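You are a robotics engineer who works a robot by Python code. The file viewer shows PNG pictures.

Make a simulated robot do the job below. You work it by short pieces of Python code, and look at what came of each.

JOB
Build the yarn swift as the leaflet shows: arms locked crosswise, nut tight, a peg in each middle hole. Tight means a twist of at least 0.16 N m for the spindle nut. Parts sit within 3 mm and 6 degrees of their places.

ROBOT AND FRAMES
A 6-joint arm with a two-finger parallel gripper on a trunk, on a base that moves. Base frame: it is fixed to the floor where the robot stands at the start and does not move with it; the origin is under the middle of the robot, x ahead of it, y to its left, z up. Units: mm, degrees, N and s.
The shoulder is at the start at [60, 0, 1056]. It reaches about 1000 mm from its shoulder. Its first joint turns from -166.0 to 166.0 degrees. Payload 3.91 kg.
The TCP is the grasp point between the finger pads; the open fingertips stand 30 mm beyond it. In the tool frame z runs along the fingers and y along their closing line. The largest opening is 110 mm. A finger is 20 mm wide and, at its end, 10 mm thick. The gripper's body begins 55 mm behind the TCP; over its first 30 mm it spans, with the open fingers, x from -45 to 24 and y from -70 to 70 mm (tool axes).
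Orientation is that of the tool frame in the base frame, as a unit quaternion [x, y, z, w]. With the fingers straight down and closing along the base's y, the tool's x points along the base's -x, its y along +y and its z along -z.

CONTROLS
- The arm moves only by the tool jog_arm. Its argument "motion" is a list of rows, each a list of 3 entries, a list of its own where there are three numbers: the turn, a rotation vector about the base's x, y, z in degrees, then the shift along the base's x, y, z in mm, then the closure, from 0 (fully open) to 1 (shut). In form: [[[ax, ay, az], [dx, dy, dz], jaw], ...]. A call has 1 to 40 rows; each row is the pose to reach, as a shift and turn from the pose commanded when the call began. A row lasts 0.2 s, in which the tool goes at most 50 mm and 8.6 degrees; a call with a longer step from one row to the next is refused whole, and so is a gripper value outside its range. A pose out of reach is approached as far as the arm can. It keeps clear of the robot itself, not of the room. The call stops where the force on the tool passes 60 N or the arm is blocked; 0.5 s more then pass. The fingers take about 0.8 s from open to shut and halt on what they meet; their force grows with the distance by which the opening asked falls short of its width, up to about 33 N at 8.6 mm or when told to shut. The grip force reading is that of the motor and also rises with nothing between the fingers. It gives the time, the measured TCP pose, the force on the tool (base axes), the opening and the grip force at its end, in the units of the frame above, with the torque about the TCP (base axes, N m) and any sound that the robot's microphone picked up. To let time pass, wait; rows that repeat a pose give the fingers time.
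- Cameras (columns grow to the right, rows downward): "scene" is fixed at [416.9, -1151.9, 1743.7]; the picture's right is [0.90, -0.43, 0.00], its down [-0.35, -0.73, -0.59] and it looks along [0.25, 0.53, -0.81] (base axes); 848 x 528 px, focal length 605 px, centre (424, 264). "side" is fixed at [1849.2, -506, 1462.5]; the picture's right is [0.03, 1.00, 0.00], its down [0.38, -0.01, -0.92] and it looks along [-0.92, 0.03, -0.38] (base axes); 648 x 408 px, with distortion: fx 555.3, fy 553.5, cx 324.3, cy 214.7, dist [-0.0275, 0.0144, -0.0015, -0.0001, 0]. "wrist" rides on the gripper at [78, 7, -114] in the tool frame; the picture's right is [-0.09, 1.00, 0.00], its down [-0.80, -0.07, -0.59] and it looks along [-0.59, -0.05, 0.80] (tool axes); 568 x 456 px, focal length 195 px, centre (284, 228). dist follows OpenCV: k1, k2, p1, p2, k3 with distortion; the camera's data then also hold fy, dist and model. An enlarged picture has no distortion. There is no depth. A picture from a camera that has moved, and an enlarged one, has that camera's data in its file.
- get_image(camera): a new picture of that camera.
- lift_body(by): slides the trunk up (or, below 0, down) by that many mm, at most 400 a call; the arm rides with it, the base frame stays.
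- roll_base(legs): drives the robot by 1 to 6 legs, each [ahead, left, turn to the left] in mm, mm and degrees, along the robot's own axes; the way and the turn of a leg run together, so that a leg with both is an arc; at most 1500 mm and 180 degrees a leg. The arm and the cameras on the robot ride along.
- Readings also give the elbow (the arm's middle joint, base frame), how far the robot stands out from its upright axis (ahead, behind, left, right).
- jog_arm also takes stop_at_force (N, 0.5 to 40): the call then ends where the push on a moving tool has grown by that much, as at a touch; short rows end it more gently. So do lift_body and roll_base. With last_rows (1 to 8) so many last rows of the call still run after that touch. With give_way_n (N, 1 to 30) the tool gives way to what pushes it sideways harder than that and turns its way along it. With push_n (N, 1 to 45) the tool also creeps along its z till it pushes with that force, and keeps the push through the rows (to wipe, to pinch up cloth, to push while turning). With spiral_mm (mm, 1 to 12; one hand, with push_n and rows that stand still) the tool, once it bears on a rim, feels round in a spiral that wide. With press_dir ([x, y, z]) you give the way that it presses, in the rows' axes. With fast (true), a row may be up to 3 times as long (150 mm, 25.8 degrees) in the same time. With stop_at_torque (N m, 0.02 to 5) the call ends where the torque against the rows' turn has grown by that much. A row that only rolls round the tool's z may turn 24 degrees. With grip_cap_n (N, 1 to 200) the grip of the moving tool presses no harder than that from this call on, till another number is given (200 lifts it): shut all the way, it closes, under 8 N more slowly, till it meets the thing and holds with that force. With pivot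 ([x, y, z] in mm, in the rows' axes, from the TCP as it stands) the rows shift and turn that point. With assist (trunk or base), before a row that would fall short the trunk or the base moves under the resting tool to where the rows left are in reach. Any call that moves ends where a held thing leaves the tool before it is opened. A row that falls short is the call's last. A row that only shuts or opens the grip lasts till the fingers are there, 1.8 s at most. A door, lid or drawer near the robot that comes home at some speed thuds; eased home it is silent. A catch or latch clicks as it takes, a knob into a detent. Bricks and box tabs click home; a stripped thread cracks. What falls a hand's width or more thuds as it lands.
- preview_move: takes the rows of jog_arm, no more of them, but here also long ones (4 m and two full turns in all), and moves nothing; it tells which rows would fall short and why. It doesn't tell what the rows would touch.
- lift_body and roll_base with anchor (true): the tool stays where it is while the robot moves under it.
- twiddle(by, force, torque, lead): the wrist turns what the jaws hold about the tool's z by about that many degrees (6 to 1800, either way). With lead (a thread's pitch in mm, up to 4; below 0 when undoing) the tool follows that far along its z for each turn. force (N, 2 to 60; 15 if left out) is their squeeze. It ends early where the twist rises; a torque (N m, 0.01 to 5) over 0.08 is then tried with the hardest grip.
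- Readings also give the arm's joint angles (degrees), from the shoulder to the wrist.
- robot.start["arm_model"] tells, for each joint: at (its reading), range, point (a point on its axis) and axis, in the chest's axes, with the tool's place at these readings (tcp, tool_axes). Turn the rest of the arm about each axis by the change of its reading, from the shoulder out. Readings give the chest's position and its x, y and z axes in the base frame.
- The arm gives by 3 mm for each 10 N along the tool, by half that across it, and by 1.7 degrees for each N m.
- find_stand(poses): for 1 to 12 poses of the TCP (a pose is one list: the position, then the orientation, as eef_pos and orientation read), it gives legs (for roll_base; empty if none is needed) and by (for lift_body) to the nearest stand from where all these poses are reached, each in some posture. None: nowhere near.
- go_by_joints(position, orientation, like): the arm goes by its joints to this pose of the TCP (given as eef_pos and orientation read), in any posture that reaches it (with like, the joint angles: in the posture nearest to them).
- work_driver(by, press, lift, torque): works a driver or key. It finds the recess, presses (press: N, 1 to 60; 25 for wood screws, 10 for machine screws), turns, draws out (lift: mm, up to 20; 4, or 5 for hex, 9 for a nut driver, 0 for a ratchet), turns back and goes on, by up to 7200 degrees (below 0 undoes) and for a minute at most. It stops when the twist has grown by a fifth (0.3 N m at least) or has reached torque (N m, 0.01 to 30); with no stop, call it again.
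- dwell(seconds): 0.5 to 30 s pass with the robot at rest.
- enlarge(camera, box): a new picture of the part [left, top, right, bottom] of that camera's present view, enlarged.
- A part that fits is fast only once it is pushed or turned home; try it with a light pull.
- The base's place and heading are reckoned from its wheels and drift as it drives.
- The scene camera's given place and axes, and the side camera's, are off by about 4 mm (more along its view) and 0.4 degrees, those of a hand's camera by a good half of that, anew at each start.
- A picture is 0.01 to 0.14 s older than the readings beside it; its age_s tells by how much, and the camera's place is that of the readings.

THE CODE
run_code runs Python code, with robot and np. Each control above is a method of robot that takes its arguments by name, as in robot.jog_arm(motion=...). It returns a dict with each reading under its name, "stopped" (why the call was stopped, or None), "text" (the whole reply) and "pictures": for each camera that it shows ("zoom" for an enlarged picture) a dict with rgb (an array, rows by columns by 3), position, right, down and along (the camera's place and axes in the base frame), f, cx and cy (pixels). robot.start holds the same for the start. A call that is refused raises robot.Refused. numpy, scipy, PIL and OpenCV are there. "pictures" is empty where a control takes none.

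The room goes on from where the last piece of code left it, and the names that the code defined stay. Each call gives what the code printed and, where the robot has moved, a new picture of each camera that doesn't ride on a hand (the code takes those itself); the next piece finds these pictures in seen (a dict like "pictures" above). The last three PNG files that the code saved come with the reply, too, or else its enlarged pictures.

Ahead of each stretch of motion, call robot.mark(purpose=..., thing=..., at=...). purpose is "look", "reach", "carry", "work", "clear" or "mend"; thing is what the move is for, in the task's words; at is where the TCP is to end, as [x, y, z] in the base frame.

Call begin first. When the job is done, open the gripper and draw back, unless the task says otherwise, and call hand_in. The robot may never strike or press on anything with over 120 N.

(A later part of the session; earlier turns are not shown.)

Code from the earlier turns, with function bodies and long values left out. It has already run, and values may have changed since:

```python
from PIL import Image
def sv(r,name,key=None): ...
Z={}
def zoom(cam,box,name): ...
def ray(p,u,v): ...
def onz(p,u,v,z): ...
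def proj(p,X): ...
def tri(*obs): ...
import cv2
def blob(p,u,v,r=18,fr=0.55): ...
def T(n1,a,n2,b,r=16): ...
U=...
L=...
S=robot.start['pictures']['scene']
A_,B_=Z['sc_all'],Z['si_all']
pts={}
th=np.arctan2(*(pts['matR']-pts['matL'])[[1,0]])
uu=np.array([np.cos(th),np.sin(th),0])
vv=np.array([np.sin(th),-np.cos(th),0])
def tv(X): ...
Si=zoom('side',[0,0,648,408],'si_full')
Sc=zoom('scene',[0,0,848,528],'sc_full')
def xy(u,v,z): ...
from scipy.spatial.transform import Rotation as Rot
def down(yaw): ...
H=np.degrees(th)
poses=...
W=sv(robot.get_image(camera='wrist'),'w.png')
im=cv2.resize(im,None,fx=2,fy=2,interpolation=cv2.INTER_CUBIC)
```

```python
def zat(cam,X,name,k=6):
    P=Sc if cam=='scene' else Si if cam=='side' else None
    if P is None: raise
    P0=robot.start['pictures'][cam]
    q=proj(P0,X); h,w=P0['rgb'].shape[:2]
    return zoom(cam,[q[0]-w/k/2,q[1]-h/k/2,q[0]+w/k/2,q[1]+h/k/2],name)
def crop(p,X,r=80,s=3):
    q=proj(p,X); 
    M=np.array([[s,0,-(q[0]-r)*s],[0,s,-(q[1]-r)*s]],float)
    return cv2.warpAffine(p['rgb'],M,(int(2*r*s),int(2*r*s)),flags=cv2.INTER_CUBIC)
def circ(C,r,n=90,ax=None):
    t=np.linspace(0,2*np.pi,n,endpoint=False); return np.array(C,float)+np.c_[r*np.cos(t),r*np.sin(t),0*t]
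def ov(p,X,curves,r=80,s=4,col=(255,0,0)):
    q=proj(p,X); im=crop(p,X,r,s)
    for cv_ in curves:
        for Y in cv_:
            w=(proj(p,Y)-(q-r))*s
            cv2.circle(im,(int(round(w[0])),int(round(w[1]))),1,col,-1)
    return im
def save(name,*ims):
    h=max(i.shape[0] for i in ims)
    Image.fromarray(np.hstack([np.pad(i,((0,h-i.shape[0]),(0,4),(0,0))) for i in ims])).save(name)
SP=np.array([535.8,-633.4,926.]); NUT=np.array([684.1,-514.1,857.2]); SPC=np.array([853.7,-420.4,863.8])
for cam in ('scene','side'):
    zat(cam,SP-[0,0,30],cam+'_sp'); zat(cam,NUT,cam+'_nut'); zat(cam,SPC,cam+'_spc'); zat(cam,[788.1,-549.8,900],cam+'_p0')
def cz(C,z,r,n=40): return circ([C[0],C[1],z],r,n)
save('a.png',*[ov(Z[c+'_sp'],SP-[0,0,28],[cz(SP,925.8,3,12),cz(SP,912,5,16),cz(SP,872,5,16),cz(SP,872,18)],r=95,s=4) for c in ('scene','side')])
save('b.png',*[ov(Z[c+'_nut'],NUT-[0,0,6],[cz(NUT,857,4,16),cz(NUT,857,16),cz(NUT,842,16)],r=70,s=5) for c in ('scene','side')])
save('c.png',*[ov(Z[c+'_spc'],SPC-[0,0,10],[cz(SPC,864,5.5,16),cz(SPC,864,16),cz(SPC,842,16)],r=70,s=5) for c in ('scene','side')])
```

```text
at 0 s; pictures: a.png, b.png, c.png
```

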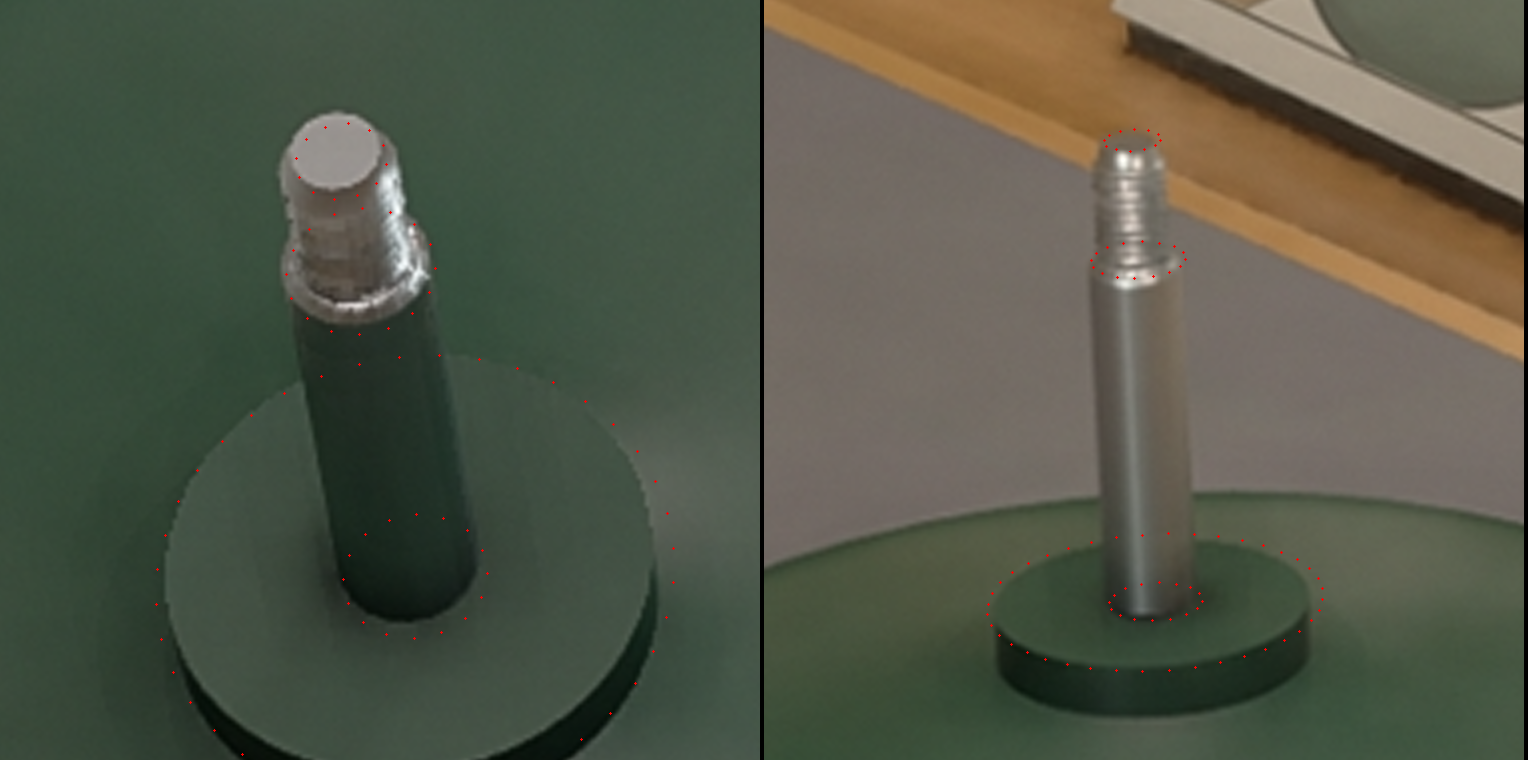

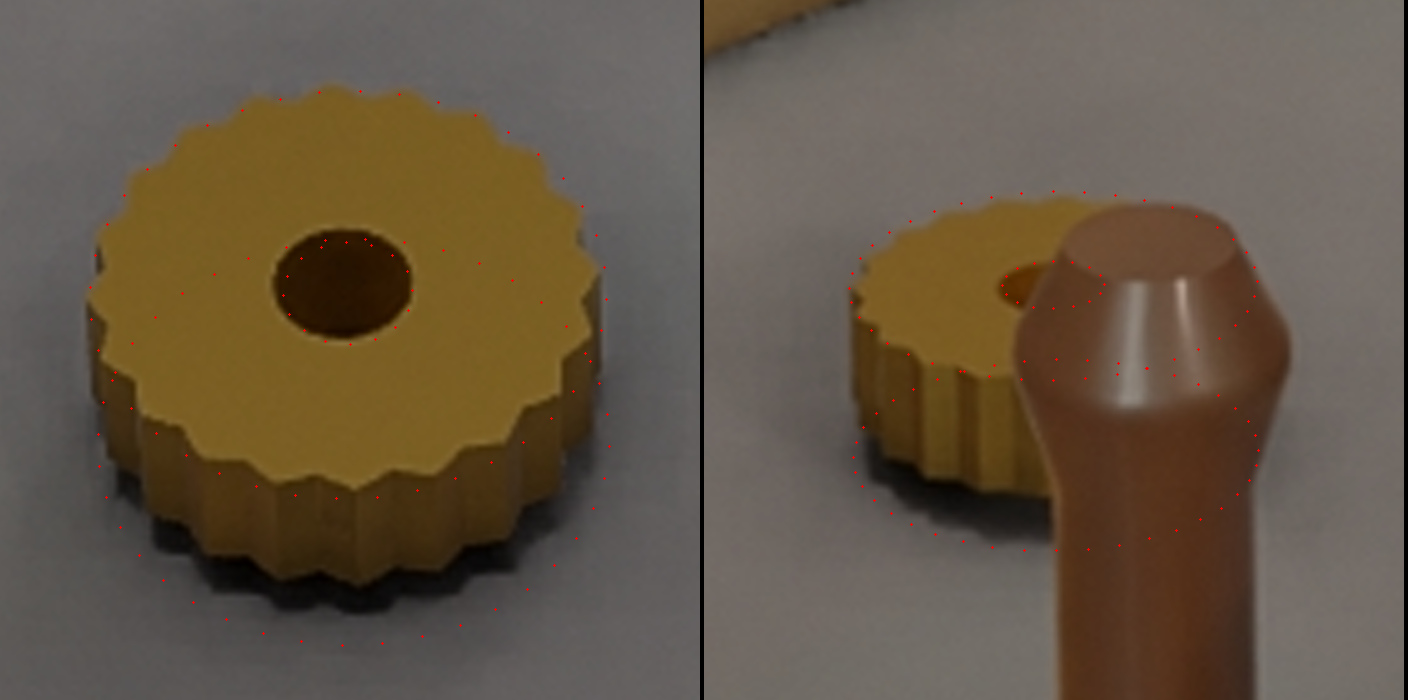

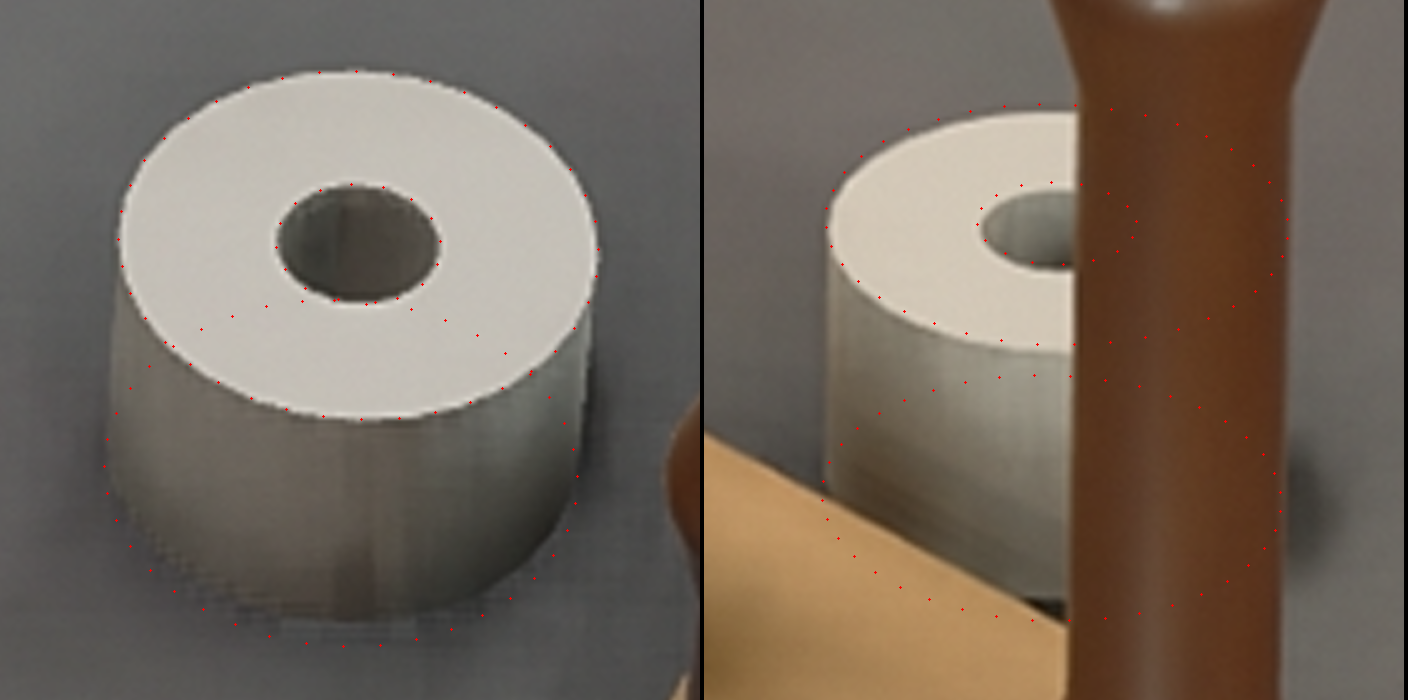

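```python
print('front corner',tri((Z['sc_all'],644,139),(Z['si_all'],326,402)))
print(tv(onz(Z['sc_all'],644,139,830)), tv(onz(Z['si_all'],44,201,830)))
def legto(p0,p1):
    h=np.radians(p0[2]); t=np.radians(p1[2]-p0[2])
    d=np.array([[np.cos(h),np.sin(h)],[-np.sin(h),np.cos(h)]])@(np.array(p1[:2])-np.array(p0[:2]))
    V=np.eye(2) if abs(t)<1e-6 else np.array([[np.sin(t),-(1-np.cos(t))],[1-np.cos(t),np.sin(t)]])/t
    a=np.linalg.solve(V,d); return [float(a[0]),float(a[1]),float(np.degrees(t))]
def path(p0,leg,n=40):
    out=[];x=np.array(p0[:2],float);h=np.radians(p0[2])
    for i in range(n):
        hm=h+np.radians(leg[2])/n/2
        x=x+np.array([[np.cos(hm),-np.sin(hm)],[np.sin(hm),np.cos(hm)]])@np.array(leg[:2])/n; h+=np.radians(leg[2])/n
        out.append([*x,np.degrees(h)])
    return np.array(out)
def rect(p,u0,u1,v0,v1):
    t=tv([p[0],p[1],0]); return np.hypot(max(u0-t[0],0,t[0]-u1),max(v0-t[1],0,t[1]-v1))-280
def clear(p): return [rect(p,-320,515,465,1125),rect(p,-900,400,-900,-370),rect(p,1600,1700,-900,70),rect(p,1080,2000,1890,2400)]
def P(u,v,h): return [*xy(u,v,0)[:2],h]
way=[[-1.5,1.3,-0.4],P(780,190,-25),P(850,1300,-125),P(70,1470,H+90-360)]
for a,b in zip(way[:-1],way[1:]):
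    lg=legto(a,b); pp=path(a,lg); print(np.array(lg),np.hypot(*lg[:2]).round(),np.array([clear(p) for p in pp]).min(0), [tv([*p[:2],0])[:2].round() for p in pp[9::10]])
```

```text
front corner (array([1122.4, -498.1,  844.6]), [5.106552903454565, 5.106552903454645])
[ 513.6 1119.6  830. ] [-311.2 1120.6  830. ]
[609.  533.6 -24.6] 810.0 [  79.1   88.7  548.7 1446.3] [array([201.,  14.]), array([400.,  52.]), array([594., 111.]), array([780., 190.])]
[1086.5  651.7 -100. ] 1267.0 [ 98.  426.9 429.6 353.2] [array([987., 427.]), array([1074.,  729.]), array([1025., 1039.]), array([ 850., 1300.])]
[ 576.8  711.6 -102.7] 916.0 [  65.  1466.5 1183.5  277. ] [array([ 706., 1476.]), array([ 501., 1572.]), array([ 274., 1570.]), array([  70., 1470.])]
at 0 s; pictures: none, as the robot has not moved
```

```python
way=[[-1.5,1.3,-0.4],P(740,165,-20),P(790,1380,-138),P(70,1468,H+90-360)]
for a,b in zip(way[:-1],way[1:]):
    lg=legto(a,b); pp=path(a,lg); print(np.array(lg),np.hypot(*lg[:2]).round(),np.array([clear(p) for p in pp]).min(0), [tv([*p[:2],0])[:2].round() for p in pp[9::10]])
def show(r):
    print({k:r[k] for k in ('stopped','t','eef_pos','orientation','ft_force','wrist_torque','gripper_width','gripper_force','joint angles','robot x, y, heading') if k in r})
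robot.mark(purpose='reach',thing='spacer (driving round to the front of the table)',at=[float(x) for x in xy(31,1080,1152)])
R=robot.roll_base(legs=[legto(way[0],way[1])]); print(R['text']); print(way[1])
```

```text
[585.5 488.5 -19.6] 763.0 [  81.    89.1  585.2 1478.2] [array([190.,  16.]), array([377.,  50.]), array([561., 100.]), array([740., 165.])]
[1215.3  810.6 -118. ] 1461.0 [ 95.1 386.5 409.  306.6] [array([1002.,  413.]), array([1109.,  758.]), array([1031., 1111.]), array([ 790., 1380.])]
[494.  635.6 -89.7] 805.0 [  63.  1525.4 1280.1  286.3] [array([ 638., 1510.]), array([ 448., 1572.]), array([ 249., 1558.]), array([  70., 1468.])]
t: 4.3
eef_pos: [1044.6, 267.1, 1152.2]
orientation: [0.181, 0.983, 0.0, 0.0]
ft_force: [-0.5, 0.4, -0.7]
wrist_torque: [-0.02, -0.01, -0.02]
gripper_width: 110.0
gripper_force: 0.1
joint angles: [-18.2, 4.4, 0.0, 99.0, 0.0, 76.6, 18.2]
elbow: [709.4, 345.9, 1488.9]
trunk travel left (down, up): [-471.0, 69.0]
robot x, y, heading: [669.0, 371.6, -20.8]
stands out: [432.0, 280.0, 280.0, 280.0]
chest position: [670.5, 368.3, 1055.8]
chest axes: [[0.9346, -0.3558, 0.0001], [0.3558, 0.9346, 0.0], [-0.0001, 0.0, 1.0]]
[np.float64(658.0628452350714), np.float64(376.5345823707597), -20]
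at 4 s; pictures: scene, side
```

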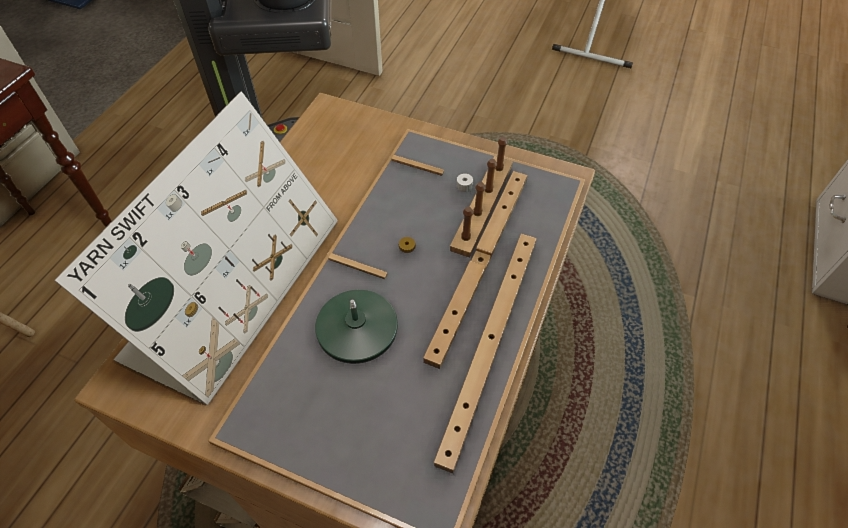

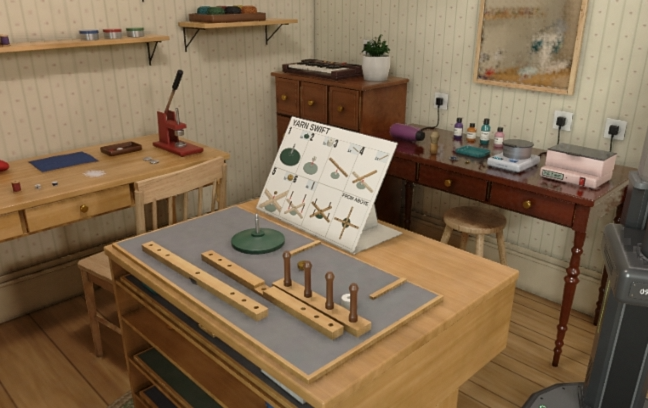

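```python
W=sv(robot.get_image(camera='wrist'),'w.png')
im=cv2.resize(W['rgb'].copy(),None,fx=2,fy=2,interpolation=cv2.INTER_CUBIC)
cur=R['robot x, y, heading']; lg=legto(cur,way[2]); pp=path(cur,lg); print(lg,np.array([clear(p) for p in pp]).min(0))
for p in pp[::6]:
    for X in circ([p[0],p[1],0],280,40):
        if (X-W['position'])@W['along']>50:
            q=proj(W,X)*2; cv2.circle(im,(int(q[0]),int(q[1])),1,(255,0,0),-1)
for X in [xy(511,468,830),xy(513,1120,830)]:
    q=proj(W,X)*2; cv2.circle(im,(int(q[0]),int(q[1])),4,(0,0,255),-1)
Image.fromarray(im).save('w.png')
```

```text
[1198.2881017060383, 805.195353847678, -117.20000000000002] [ 95.1 398.1 414.7 306.6]
at 4 s; pictures: w.png
```

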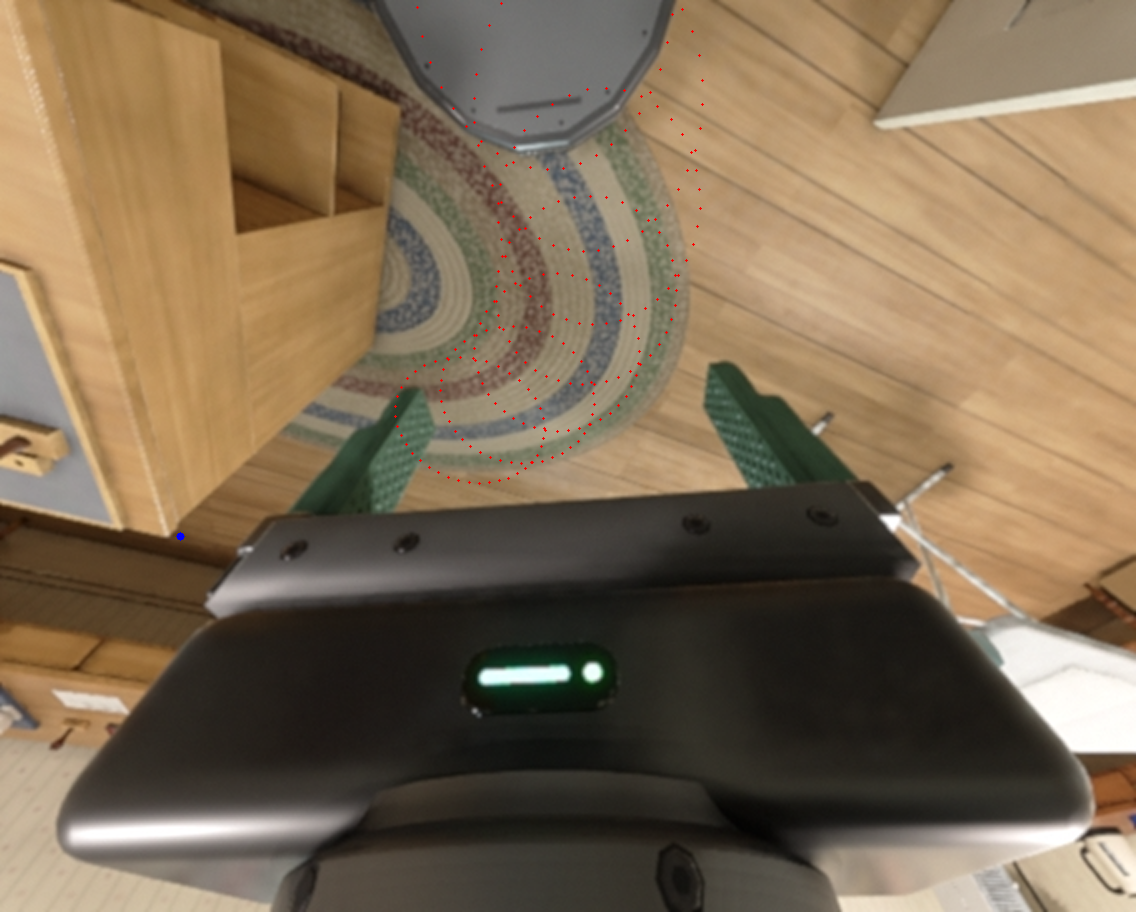

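```python
R=robot.roll_base(legs=[lg]); show(R); print(way[2])
W=sv(robot.get_image(camera='wrist'),'w.png')
im=cv2.resize(W['rgb'].copy(),None,fx=2,fy=2,interpolation=cv2.INTER_CUBIC)
for X in [xy(511,468,830),xy(513,1120,830),xy(-311,1120,830),SP,NUT,SPC]+U+L:
    if (X-W['position'])@W['along']>50:
        q=proj(W,X)*2; cv2.circle(im,(int(q[0]),int(q[1])),2,(0,0,255),-1)
Image.fromarray(im).save('w.png')
```

```text
{'stopped': None, 't': 11.4, 'eef_pos': [1283.6, -766.1, 1149.9], 'orientation': [0.925, 0.38, 0.0, 0.0], 'ft_force': [-0.2, -0.4, -0.4], 'wrist_torque': [0.06, 0.02, -0.01], 'gripper_width': 110.0, 'gripper_force': 0.1, 'joint angles': [-18.2, 4.4, 0.0, 99.0, 0.0, 76.6, 18.2], 'robot x, y, heading': [1528.3, -466.0, -135.1]}
[np.float64(1513.4698071403295), np.float64(-487.7593083423569), -138]
at 11 s; pictures: scene, side, w.png
```

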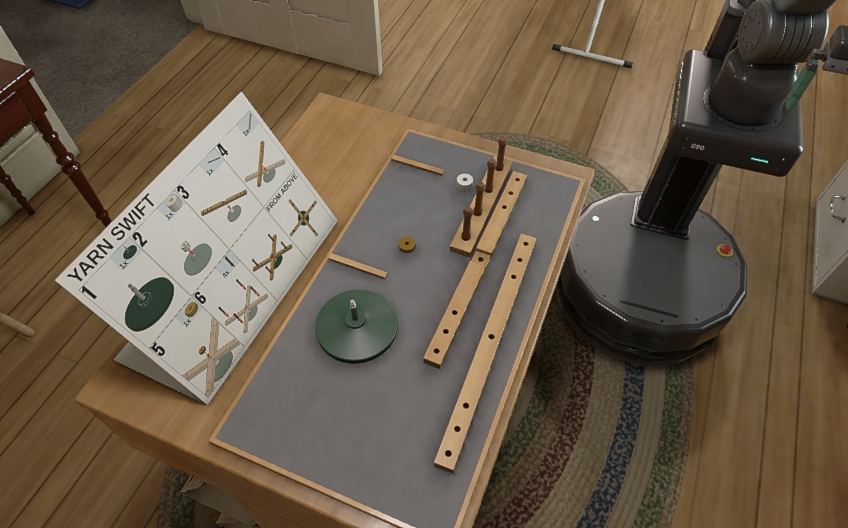

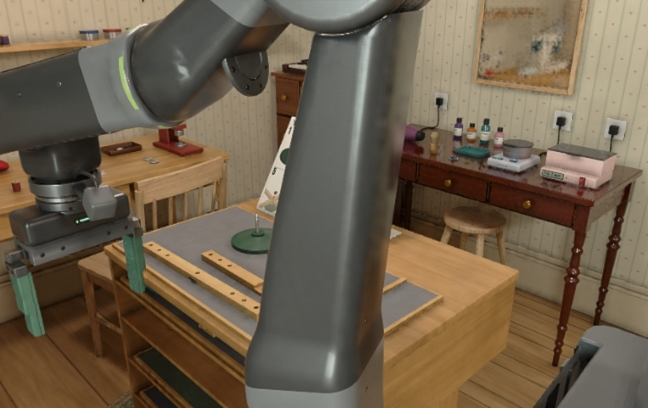

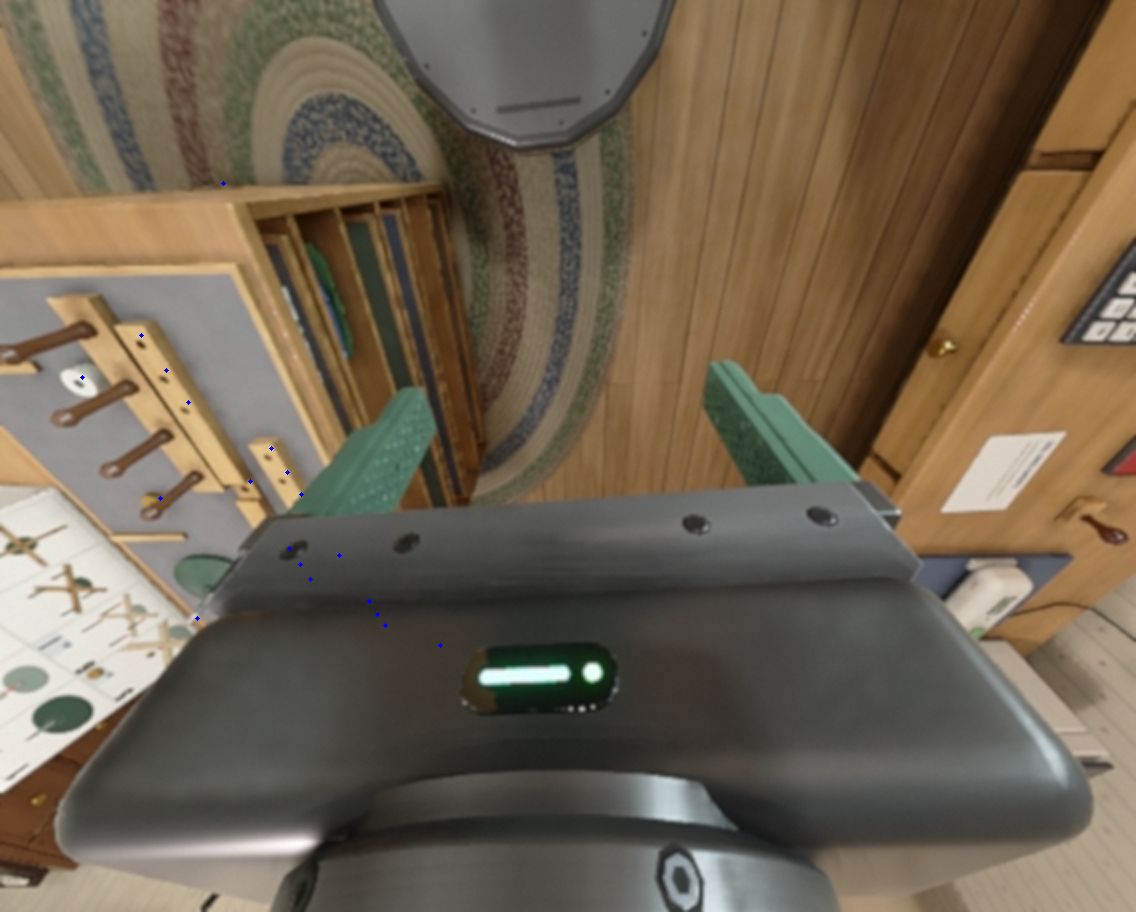

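```python
for uv in [(1136,20),(1040,170),(880,450)]: print([tv(onz(W,uv[0]/2,uv[1]/2,z)) for z in (650,760)])
print('floor',tv(onz(W,1000/2,0,0)),tv(onz(W,860/2,470/2,0)))
for uv,X in [((141,344),L[6]),((164,379),L[5]),((185,410),L[4]),((268,457),U[6]),((283,481),U[5]),((234,203),xy(513,1120,830))]:
    print(tv(onz(W,uv[0]/2,uv[1]/2,X[2]))-tv(X))
cur=R['robot x, y, heading']; way[3]=P(70,1480,H+90-360); lg=legto(cur,way[3]); pp=path(cur,lg); print(lg,np.array([clear(p) for p in pp]).min(0),[tv([*p[:2],0])[:2].round() for p in pp[4::5]])
```

```text
[array([ 608.8, 2052.4,  650. ]), array([ 591.3, 1942.4,  760. ])]
[array([ 479.4, 2036.9,  650. ]), array([ 485. , 1929.6,  760. ])]
[array([  40.5, 2021.9,  650. ]), array([ 124.4, 1917.3,  760. ])]
floor [ 756.8 2384.3    0. ] [-556.3 2600.9    0. ]
[-9.3 -7.4  0. ]
[-9.9 -9.1  0. ]
[-10.  -10.2   0. ]
[-12.9 -11.7   0. ]
[-13.8 -12.6   0. ]
[-15.    1.5   0. ]
[520.2637092348631, 661.6546816694214, -92.55260713314402] [  75.  1526.3 1262.6  269. ] [array([ 746., 1453.]), array([ 662., 1516.]), array([ 567., 1561.]), array([ 465., 1586.]), array([ 360., 1591.]), array([ 257., 1574.]), array([ 159., 1536.]), array([  70., 1480.])]
at 11 s; pictures: none, as the robot has not moved
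```

```python
w2=P(470,1495,-178); w3=P(62,1465,H+90-360)
l1=legto(cur,w2); l2=legto(w2,w3); pp=np.vstack([path(cur,l1),path(w2,l2)])
print(l1,l2,np.array([clear(p) for p in pp]).min(0),max(tv([*p[:2],0])[1] for p in pp))
R=robot.roll_base(legs=[l1,l2]); print(R['text']); print(w3, tv([*R['robot x, y, heading'][:2],0]))
W=sv(robot.get_image(camera='wrist'),'w.png')
im=cv2.resize(W['rgb'].copy(),None,fx=2,fy=2,interpolation=cv2.INTER_CUBIC)
for X in [xy(511,468,830),xy(513,1120,830),xy(-311,1120,830),SP,NUT,SPC]+U+L:
    if (X-W['position'])@W['along']>50:
        q=proj(W,X)*2; cv2.circle(im,(int(q[0]),int(q[1])),2,(0,0,255),-1)
Image.fromarray(im).save('w.png')
```

```text
[294.60456260852686, 231.88052452546285, -42.90000000000001] [204.88527777708956, 369.1416187379095, -49.652607133144016] [  60.  1517.  1250.5  292.3] 1526.1964801158153
t: 15.9
eef_pos: [747.3, -749.1, 1152.0]
orientation: [0.905, -0.424, 0.001, 0.0]
ft_force: [-0.1, -0.5, 0.3]
wrist_torque: [-0.02, -0.01, 0.04]
gripper_width: 110.0
gripper_force: 0.0
joint angles: [-18.1, 4.4, 0.0, 99.0, 0.0, 76.6, 18.1]
elbow: [1000.9, -986.5, 1487.0]
trunk travel left (down, up): [-471.0, 69.0]
robot x, y, heading: [1023.9, -1017.9, 129.8]
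stands out: [433.0, 280.0, 280.0, 280.0]
chest position: [1023.5, -1020.0, 1056.2]
chest axes: [[-0.6395, 0.7688, -0.0009], [-0.7688, -0.6395, -0.0017], [-0.0019, -0.0004, 1.0]]
[np.float64(1032.681871133511), np.float64(-1040.9789397640045), np.float64(-227.65260713314402)] [  71.1 1442.     0. ]
at 16 s; pictures: scene, side, w.png
```

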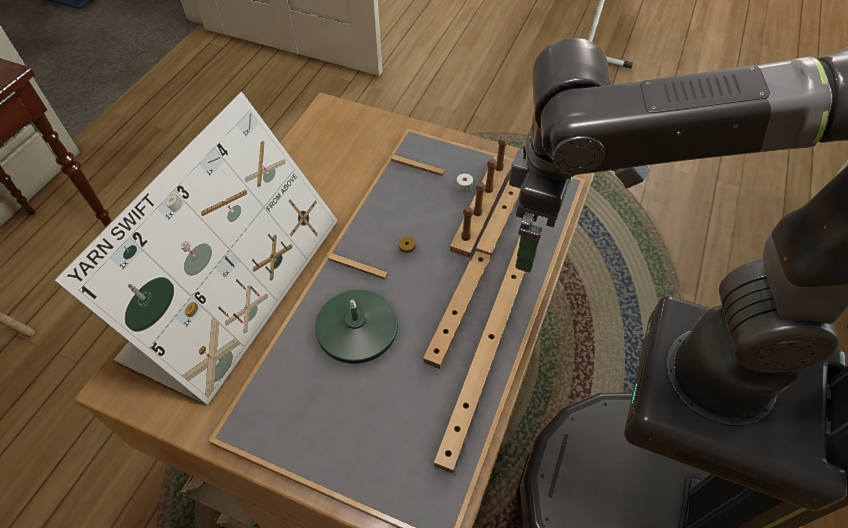

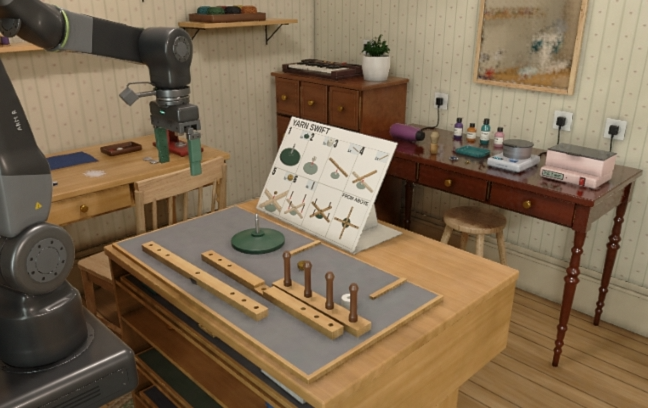

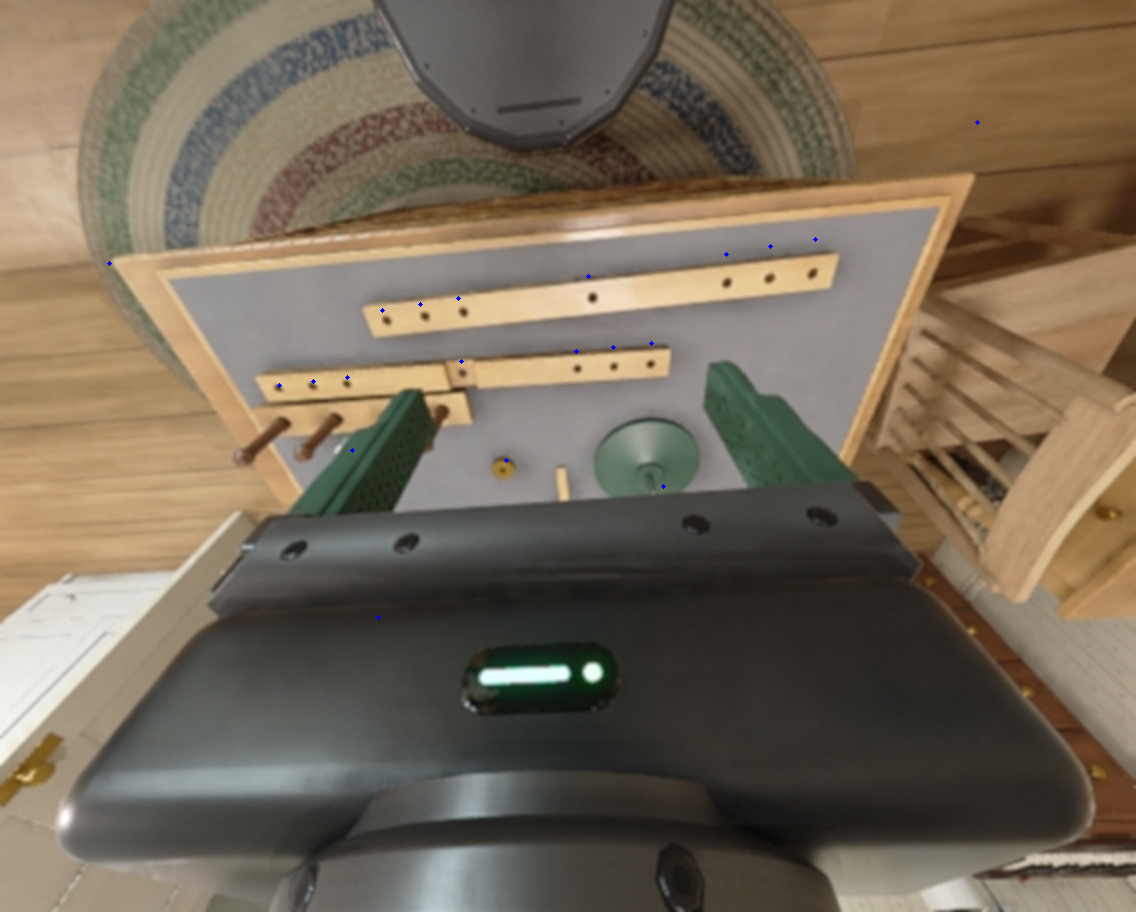

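```python
from scipy.optimize import least_squares
def wz(uv,k=6,name='wz'):
    w,h=568/k,456/k
    l=min(max(uv[0]-w/2,0),568-w); t=min(max(uv[1]-h/2,0),456-h)
    r=robot.enlarge(camera='wrist',box=[l,t,l+w,t+h]); p=list(r['pictures'].values())[0]; Z[name]=p; return p
def to_z(W,p,uv): return np.array([p['cx']+(uv[0]-W['cx'])*p['f']/W['f'], p['cy']+(uv[1]-W['cy'])*p['f']/W['f']])
W0=W
guess=[(812,273),(769,278),(727,283),(592,298),(463,312),(425,316),(387,320),(651,364),(614,367),(577,369),(462,373),(347,383),(313,385),(278,387),(503,467)]
PW=U+L+[NUT]; obs0=[]
for g,X in zip(guess,PW):
    uv=np.array(g)/2; p=wz(uv); q=to_z(W,p,uv); b=blob(p,*q,r=26,fr=0.6); obs0.append((p,b[0],b[1],X)); 
    print(np.array(b),q)
def Tm(x):
    Rm=Rot.from_rotvec(np.radians([x[4],x[5],x[3]]) if len(x)>4 else np.radians([0,0,x[3]])); c=np.array([730,-650,860.])
    return lambda X: Rm.apply(np.array(X,float)-c)+c+x[:3]
def res(x,obs):
    f=Tm(x); return np.concatenate([(proj(p,f(X))-[u,v])/p['f']*400 for p,u,v,X in obs])
for n in (4,6):
    s=least_squares(res,np.zeros(n),args=(obs0,)); print(s.x.round(2).tolist(), np.std(s.fun)); print(s.fun)
    if n==4: X4=s.x
f0=Tm(X4)
zoom('side',[140,100,220,185],'si_f'); zoom('scene',[480,170,600,280],'sc_f')
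```

```text
[285.7 229.4  34.   36. ] [284. 228.]
[285.5 228.6  34.   34. ] [284. 228.]
[283.8 227.6  33.   34. ] [284. 228.]
[285.6 227.1  33.   35. ] [284. 228.]
[285.8 227.9  31.   31. ] [284. 228.]
[284.  228.7  31.   31. ] [284. 228.]
[283.8 229.2  31.   31. ] [284. 228.]
[283.  228.3  29.   27. ] [284. 228.]
[283.8 226.5  29.   26. ] [284. 228.]
[285.3 227.5  28.   26. ] [284. 228.]
[285.6 228.1  29.   27. ] [284. 228.]
[283.9 230.3  29.   25. ] [284. 228.]
[282.5 231.2  29.   24. ] [284. 228.]
[285.  231.6  29.   24. ] [284. 228.]
[282.9 238.   19.   15. ] [284. 228.]
[-9.2, 12.25, 4.1, -2.67] 0.10846068420636064
[-0.  -0.  -0.1  0.  -0.   0.1  0.1  0.1 -0.   0.1  0.   0.1 -0.   0.   0.1 -0.   0.  -0.1  0.1 -0.1  0.1 -0.  -0.   0.  -0.1  0.  -0.2  0.1  0.2
 -0.4]
[-9.14, 12.28, 4.3, -2.66, 0.15, 0.26] 0.048571710742908364
[ 0.  -0.1 -0.  -0.  -0.1  0.  -0.1  0.  -0.1  0.   0.1  0.   0.  -0.1  0.1  0.1 -0.   0.  -0.   0.   0.   0.1  0.  -0.  -0.  -0.  -0.1 -0.   0.1
 -0.1]
at 16 s; pictures: si_f.png, sc_f.png
```

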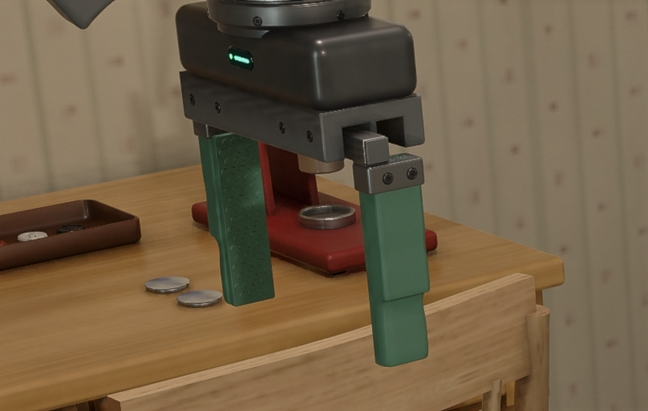

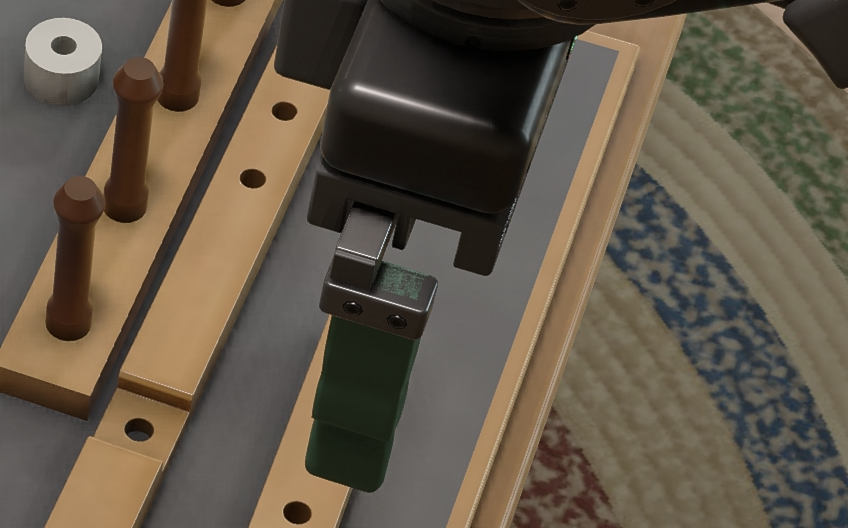

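```python
def pose(r): return np.array(r['eef_pos'],float), Rot.from_quat(r['orientation'])
def seg(a,b,n=12): return np.linspace(np.array(a,float),np.array(b,float),n)
def fingers(r,wd=None):
    p,Q=pose(r); wd=r['gripper_width'] if wd is None else wd; out=[]
    for s in (-1,1):
        y0=s*wd/2;y1=s*(wd/2+10)
        c=[(-10,y0,30),(10,y0,30),(10,y1,30),(-10,y1,30)]
        for i in range(4):
            out.append(seg(c[i],c[(i+1)%4],8)); out.append(seg(c[i],np.array(c[i])-[0,0,30 if i>1 else 70],14))
    return [Q.apply(o)+p for o in out]
def inv0(X):
    Rm=Rot.from_rotvec(np.radians([0,0,X4[3]])); c=np.array([730,-650,860.]); return Rm.inv().apply(np.array(X)-c-X4[:3])+c
p,Q=pose(R)
ims=[]
for s in (-1,1):
    X=p+Q.apply([0,s*58,15]); z=wz(proj(W,X),k=5,name=f'wf{s}'); ims.append(ov(z,X,fingers(R),r=200,s=1.8))
save('a.png',*ims)
F=[inv0(o) for o in fingers(R)]
z1=zat('side',inv0(p),'si_f'); z2=zat('scene',inv0(p+Q.apply([0,58,10])),'sc_f')
save('b.png',ov(z1,inv0(p),F,r=180,s=2.2),ov(z2,inv0(p+Q.apply([0,58,10])),F,r=180,s=2.2))
print(Q.inv().apply(W['position']-p), [Q.inv().apply(W[k]).round(4).tolist() for k in ('right','down','along')])
```

```text
[  78.6    6.4 -113.5] [[-0.089, 0.9959, 0.0008], [-0.8005, -0.0711, -0.5949], [-0.5925, -0.0537, 0.8038]]
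at 16 s; pictures: si_f.png, sc_f.png, b.png
```

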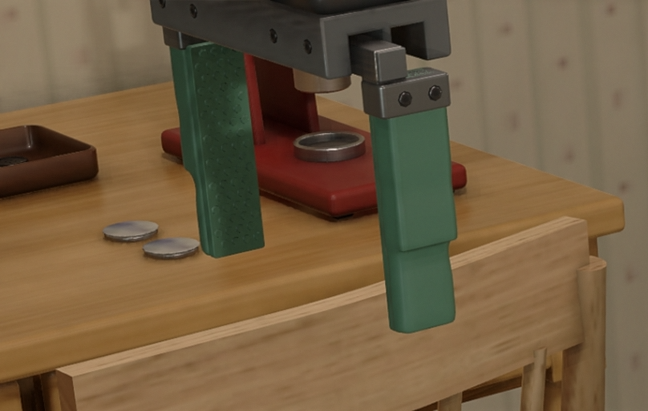

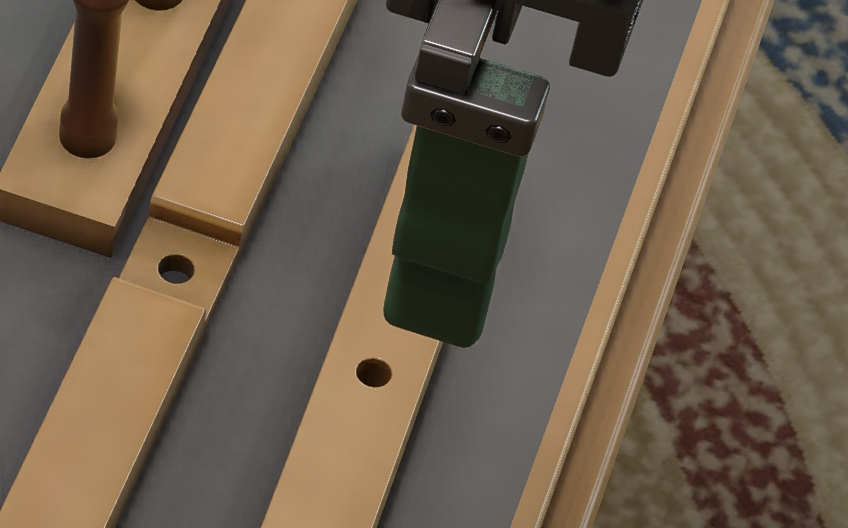

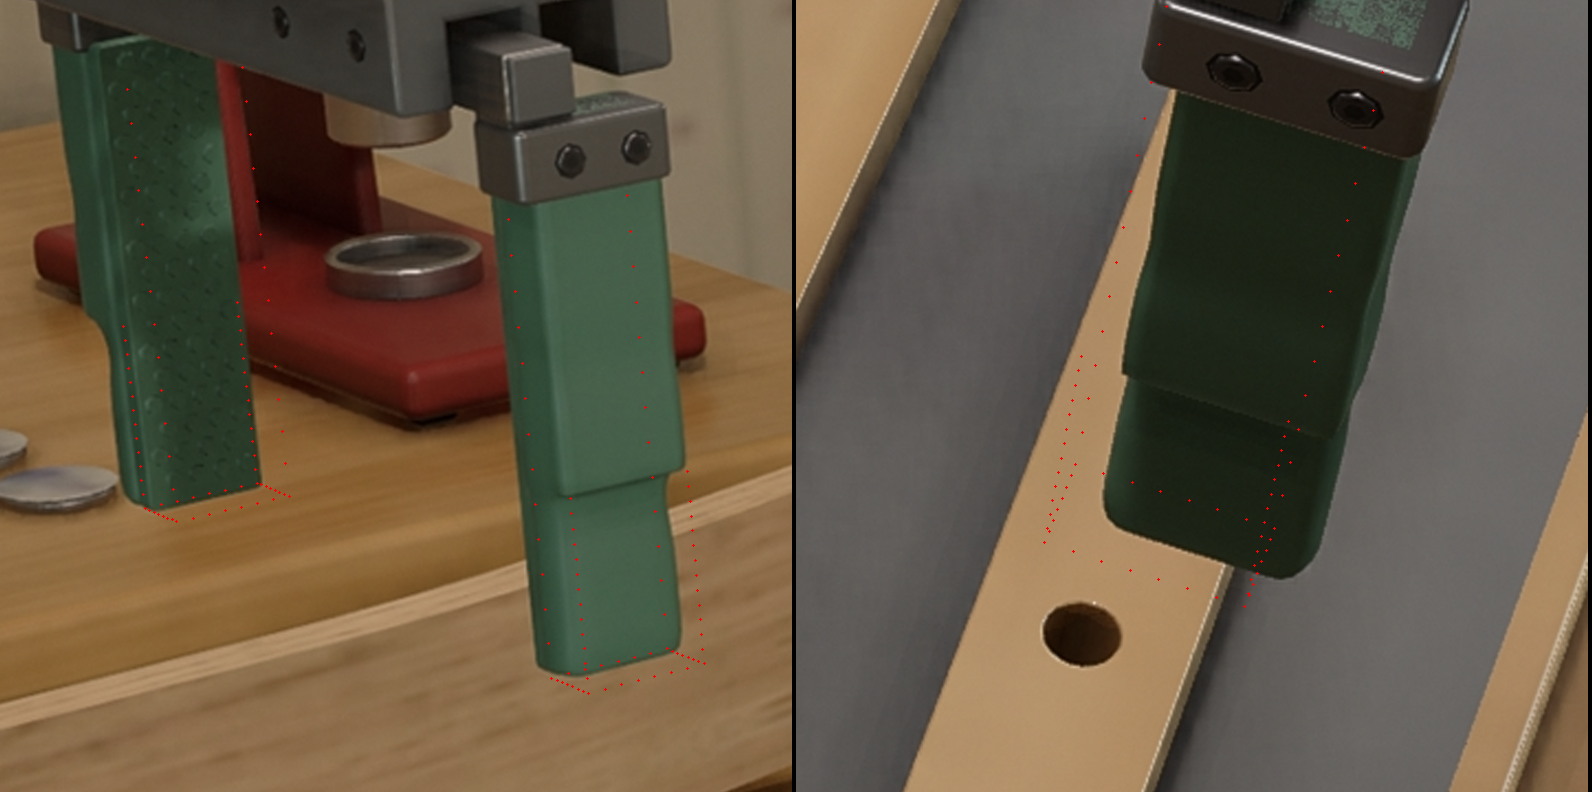

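View /workdir/runs/start0/a.png

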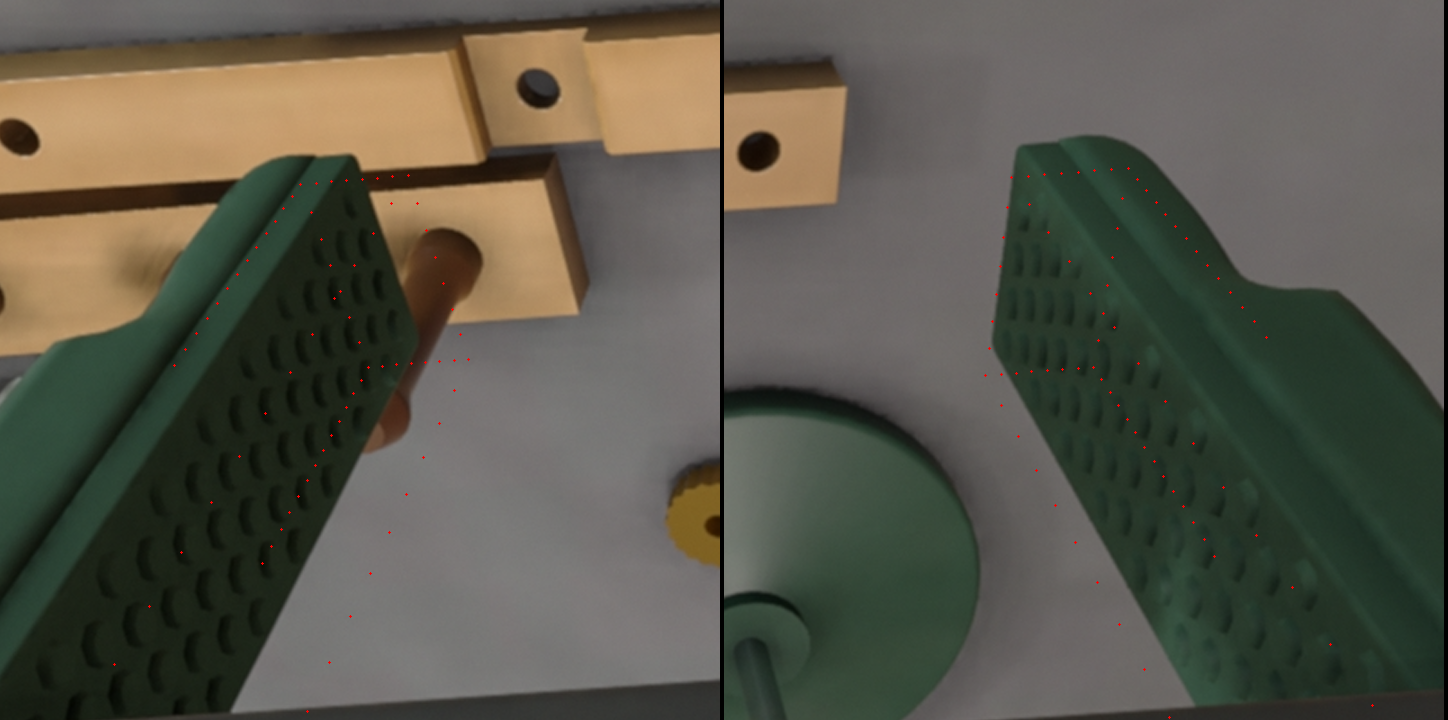

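```python
def grid(p,c,r=40,s=8,step=10,gain=1.0):
    M=np.array([[s,0,-(c[0]-r)*s],[0,s,-(c[1]-r)*s]],float)
    im=cv2.warpAffine(p['rgb'],M,(int(2*r*s),int(2*r*s)),flags=cv2.INTER_CUBIC)
    im=np.clip(im.astype(float)*gain,0,255).astype(np.uint8)
    for x in range(int(np.ceil((c[0]-r)/step))*step,int(c[0]+r),step):
        X=int(round((x-(c[0]-r))*s)); cv2.line(im,(X,0),(X,8),(255,255,0),1); cv2.putText(im,str(x),(X-12,20),0,0.38,(255,255,0))
        for y in range(int(np.ceil((c[1]-r)/step))*step,int(c[1]+r),step):
            Y=int(round((y-(c[1]-r))*s)); cv2.circle(im,(X,Y),1,(255,255,0),-1)
    for y in range(int(np.ceil((c[1]-r)/step))*step,int(c[1]+r),step):
        Y=int(round((y-(c[1]-r))*s)); cv2.putText(im,str(y),(2,Y+4),0,0.38,(255,255,0))
    return im
save('a.png',grid(Z['wf-1'],(284,228),r=220,s=2,step=20,gain=1.6),grid(Z['wf1'],(284,228),r=220,s=2,step=20,gain=1.6))
print([(Z[k]['f'],Z[k]['cx'],Z[k]['cy']) for k in ('wf-1','wf1')])
def edgefit(p,a,b,hw=6,n=40,chan=None):
    g=p['rgb'].astype(np.float32); 
    g=cv2.GaussianBlur(g,(0,0),0.8)
    a=np.array(a,float);b=np.array(b,float);d=(b-a)/np.linalg.norm(b-a);nn=np.array([-d[1],d[0]]);pts=[]
    ts=np.arange(-hw,hw+.01,0.25)
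    for c in np.linspace(a,b,n):
        q=(c+ts[:,None]*nn).astype(np.float32)
        v=cv2.remap(g,q[:,0][None],q[:,1][None],cv2.INTER_LINEAR)[0]
        gr=np.linalg.norm(v[4:]-v[:-4],axis=1); k=np.argmax(gr); w=np.clip(gr-0.6*gr[k],0,None); w[np.abs(np.arange(len(w))-k)>8]=0
        pts.append(c+nn*(w@ts[2:-2])/w.sum())
    pts=np.array(pts); vx,vy,x0,y0=cv2.fitLine(pts.astype(np.float32),cv2.DIST_HUBER,0,0.01,0.01).ravel()
    o=np.array([x0,y0]);dd=np.array([vx,vy])
    return o+dd*((a-o)@dd), o+dd*((b-o)@dd), float(np.median(np.abs((pts-o)@[-vy,vx])))
```

```text
[(974.5, 646.5, 284.5), (974.5, -103.5, 341.5)]
at 16 s; pictures: a.png
```

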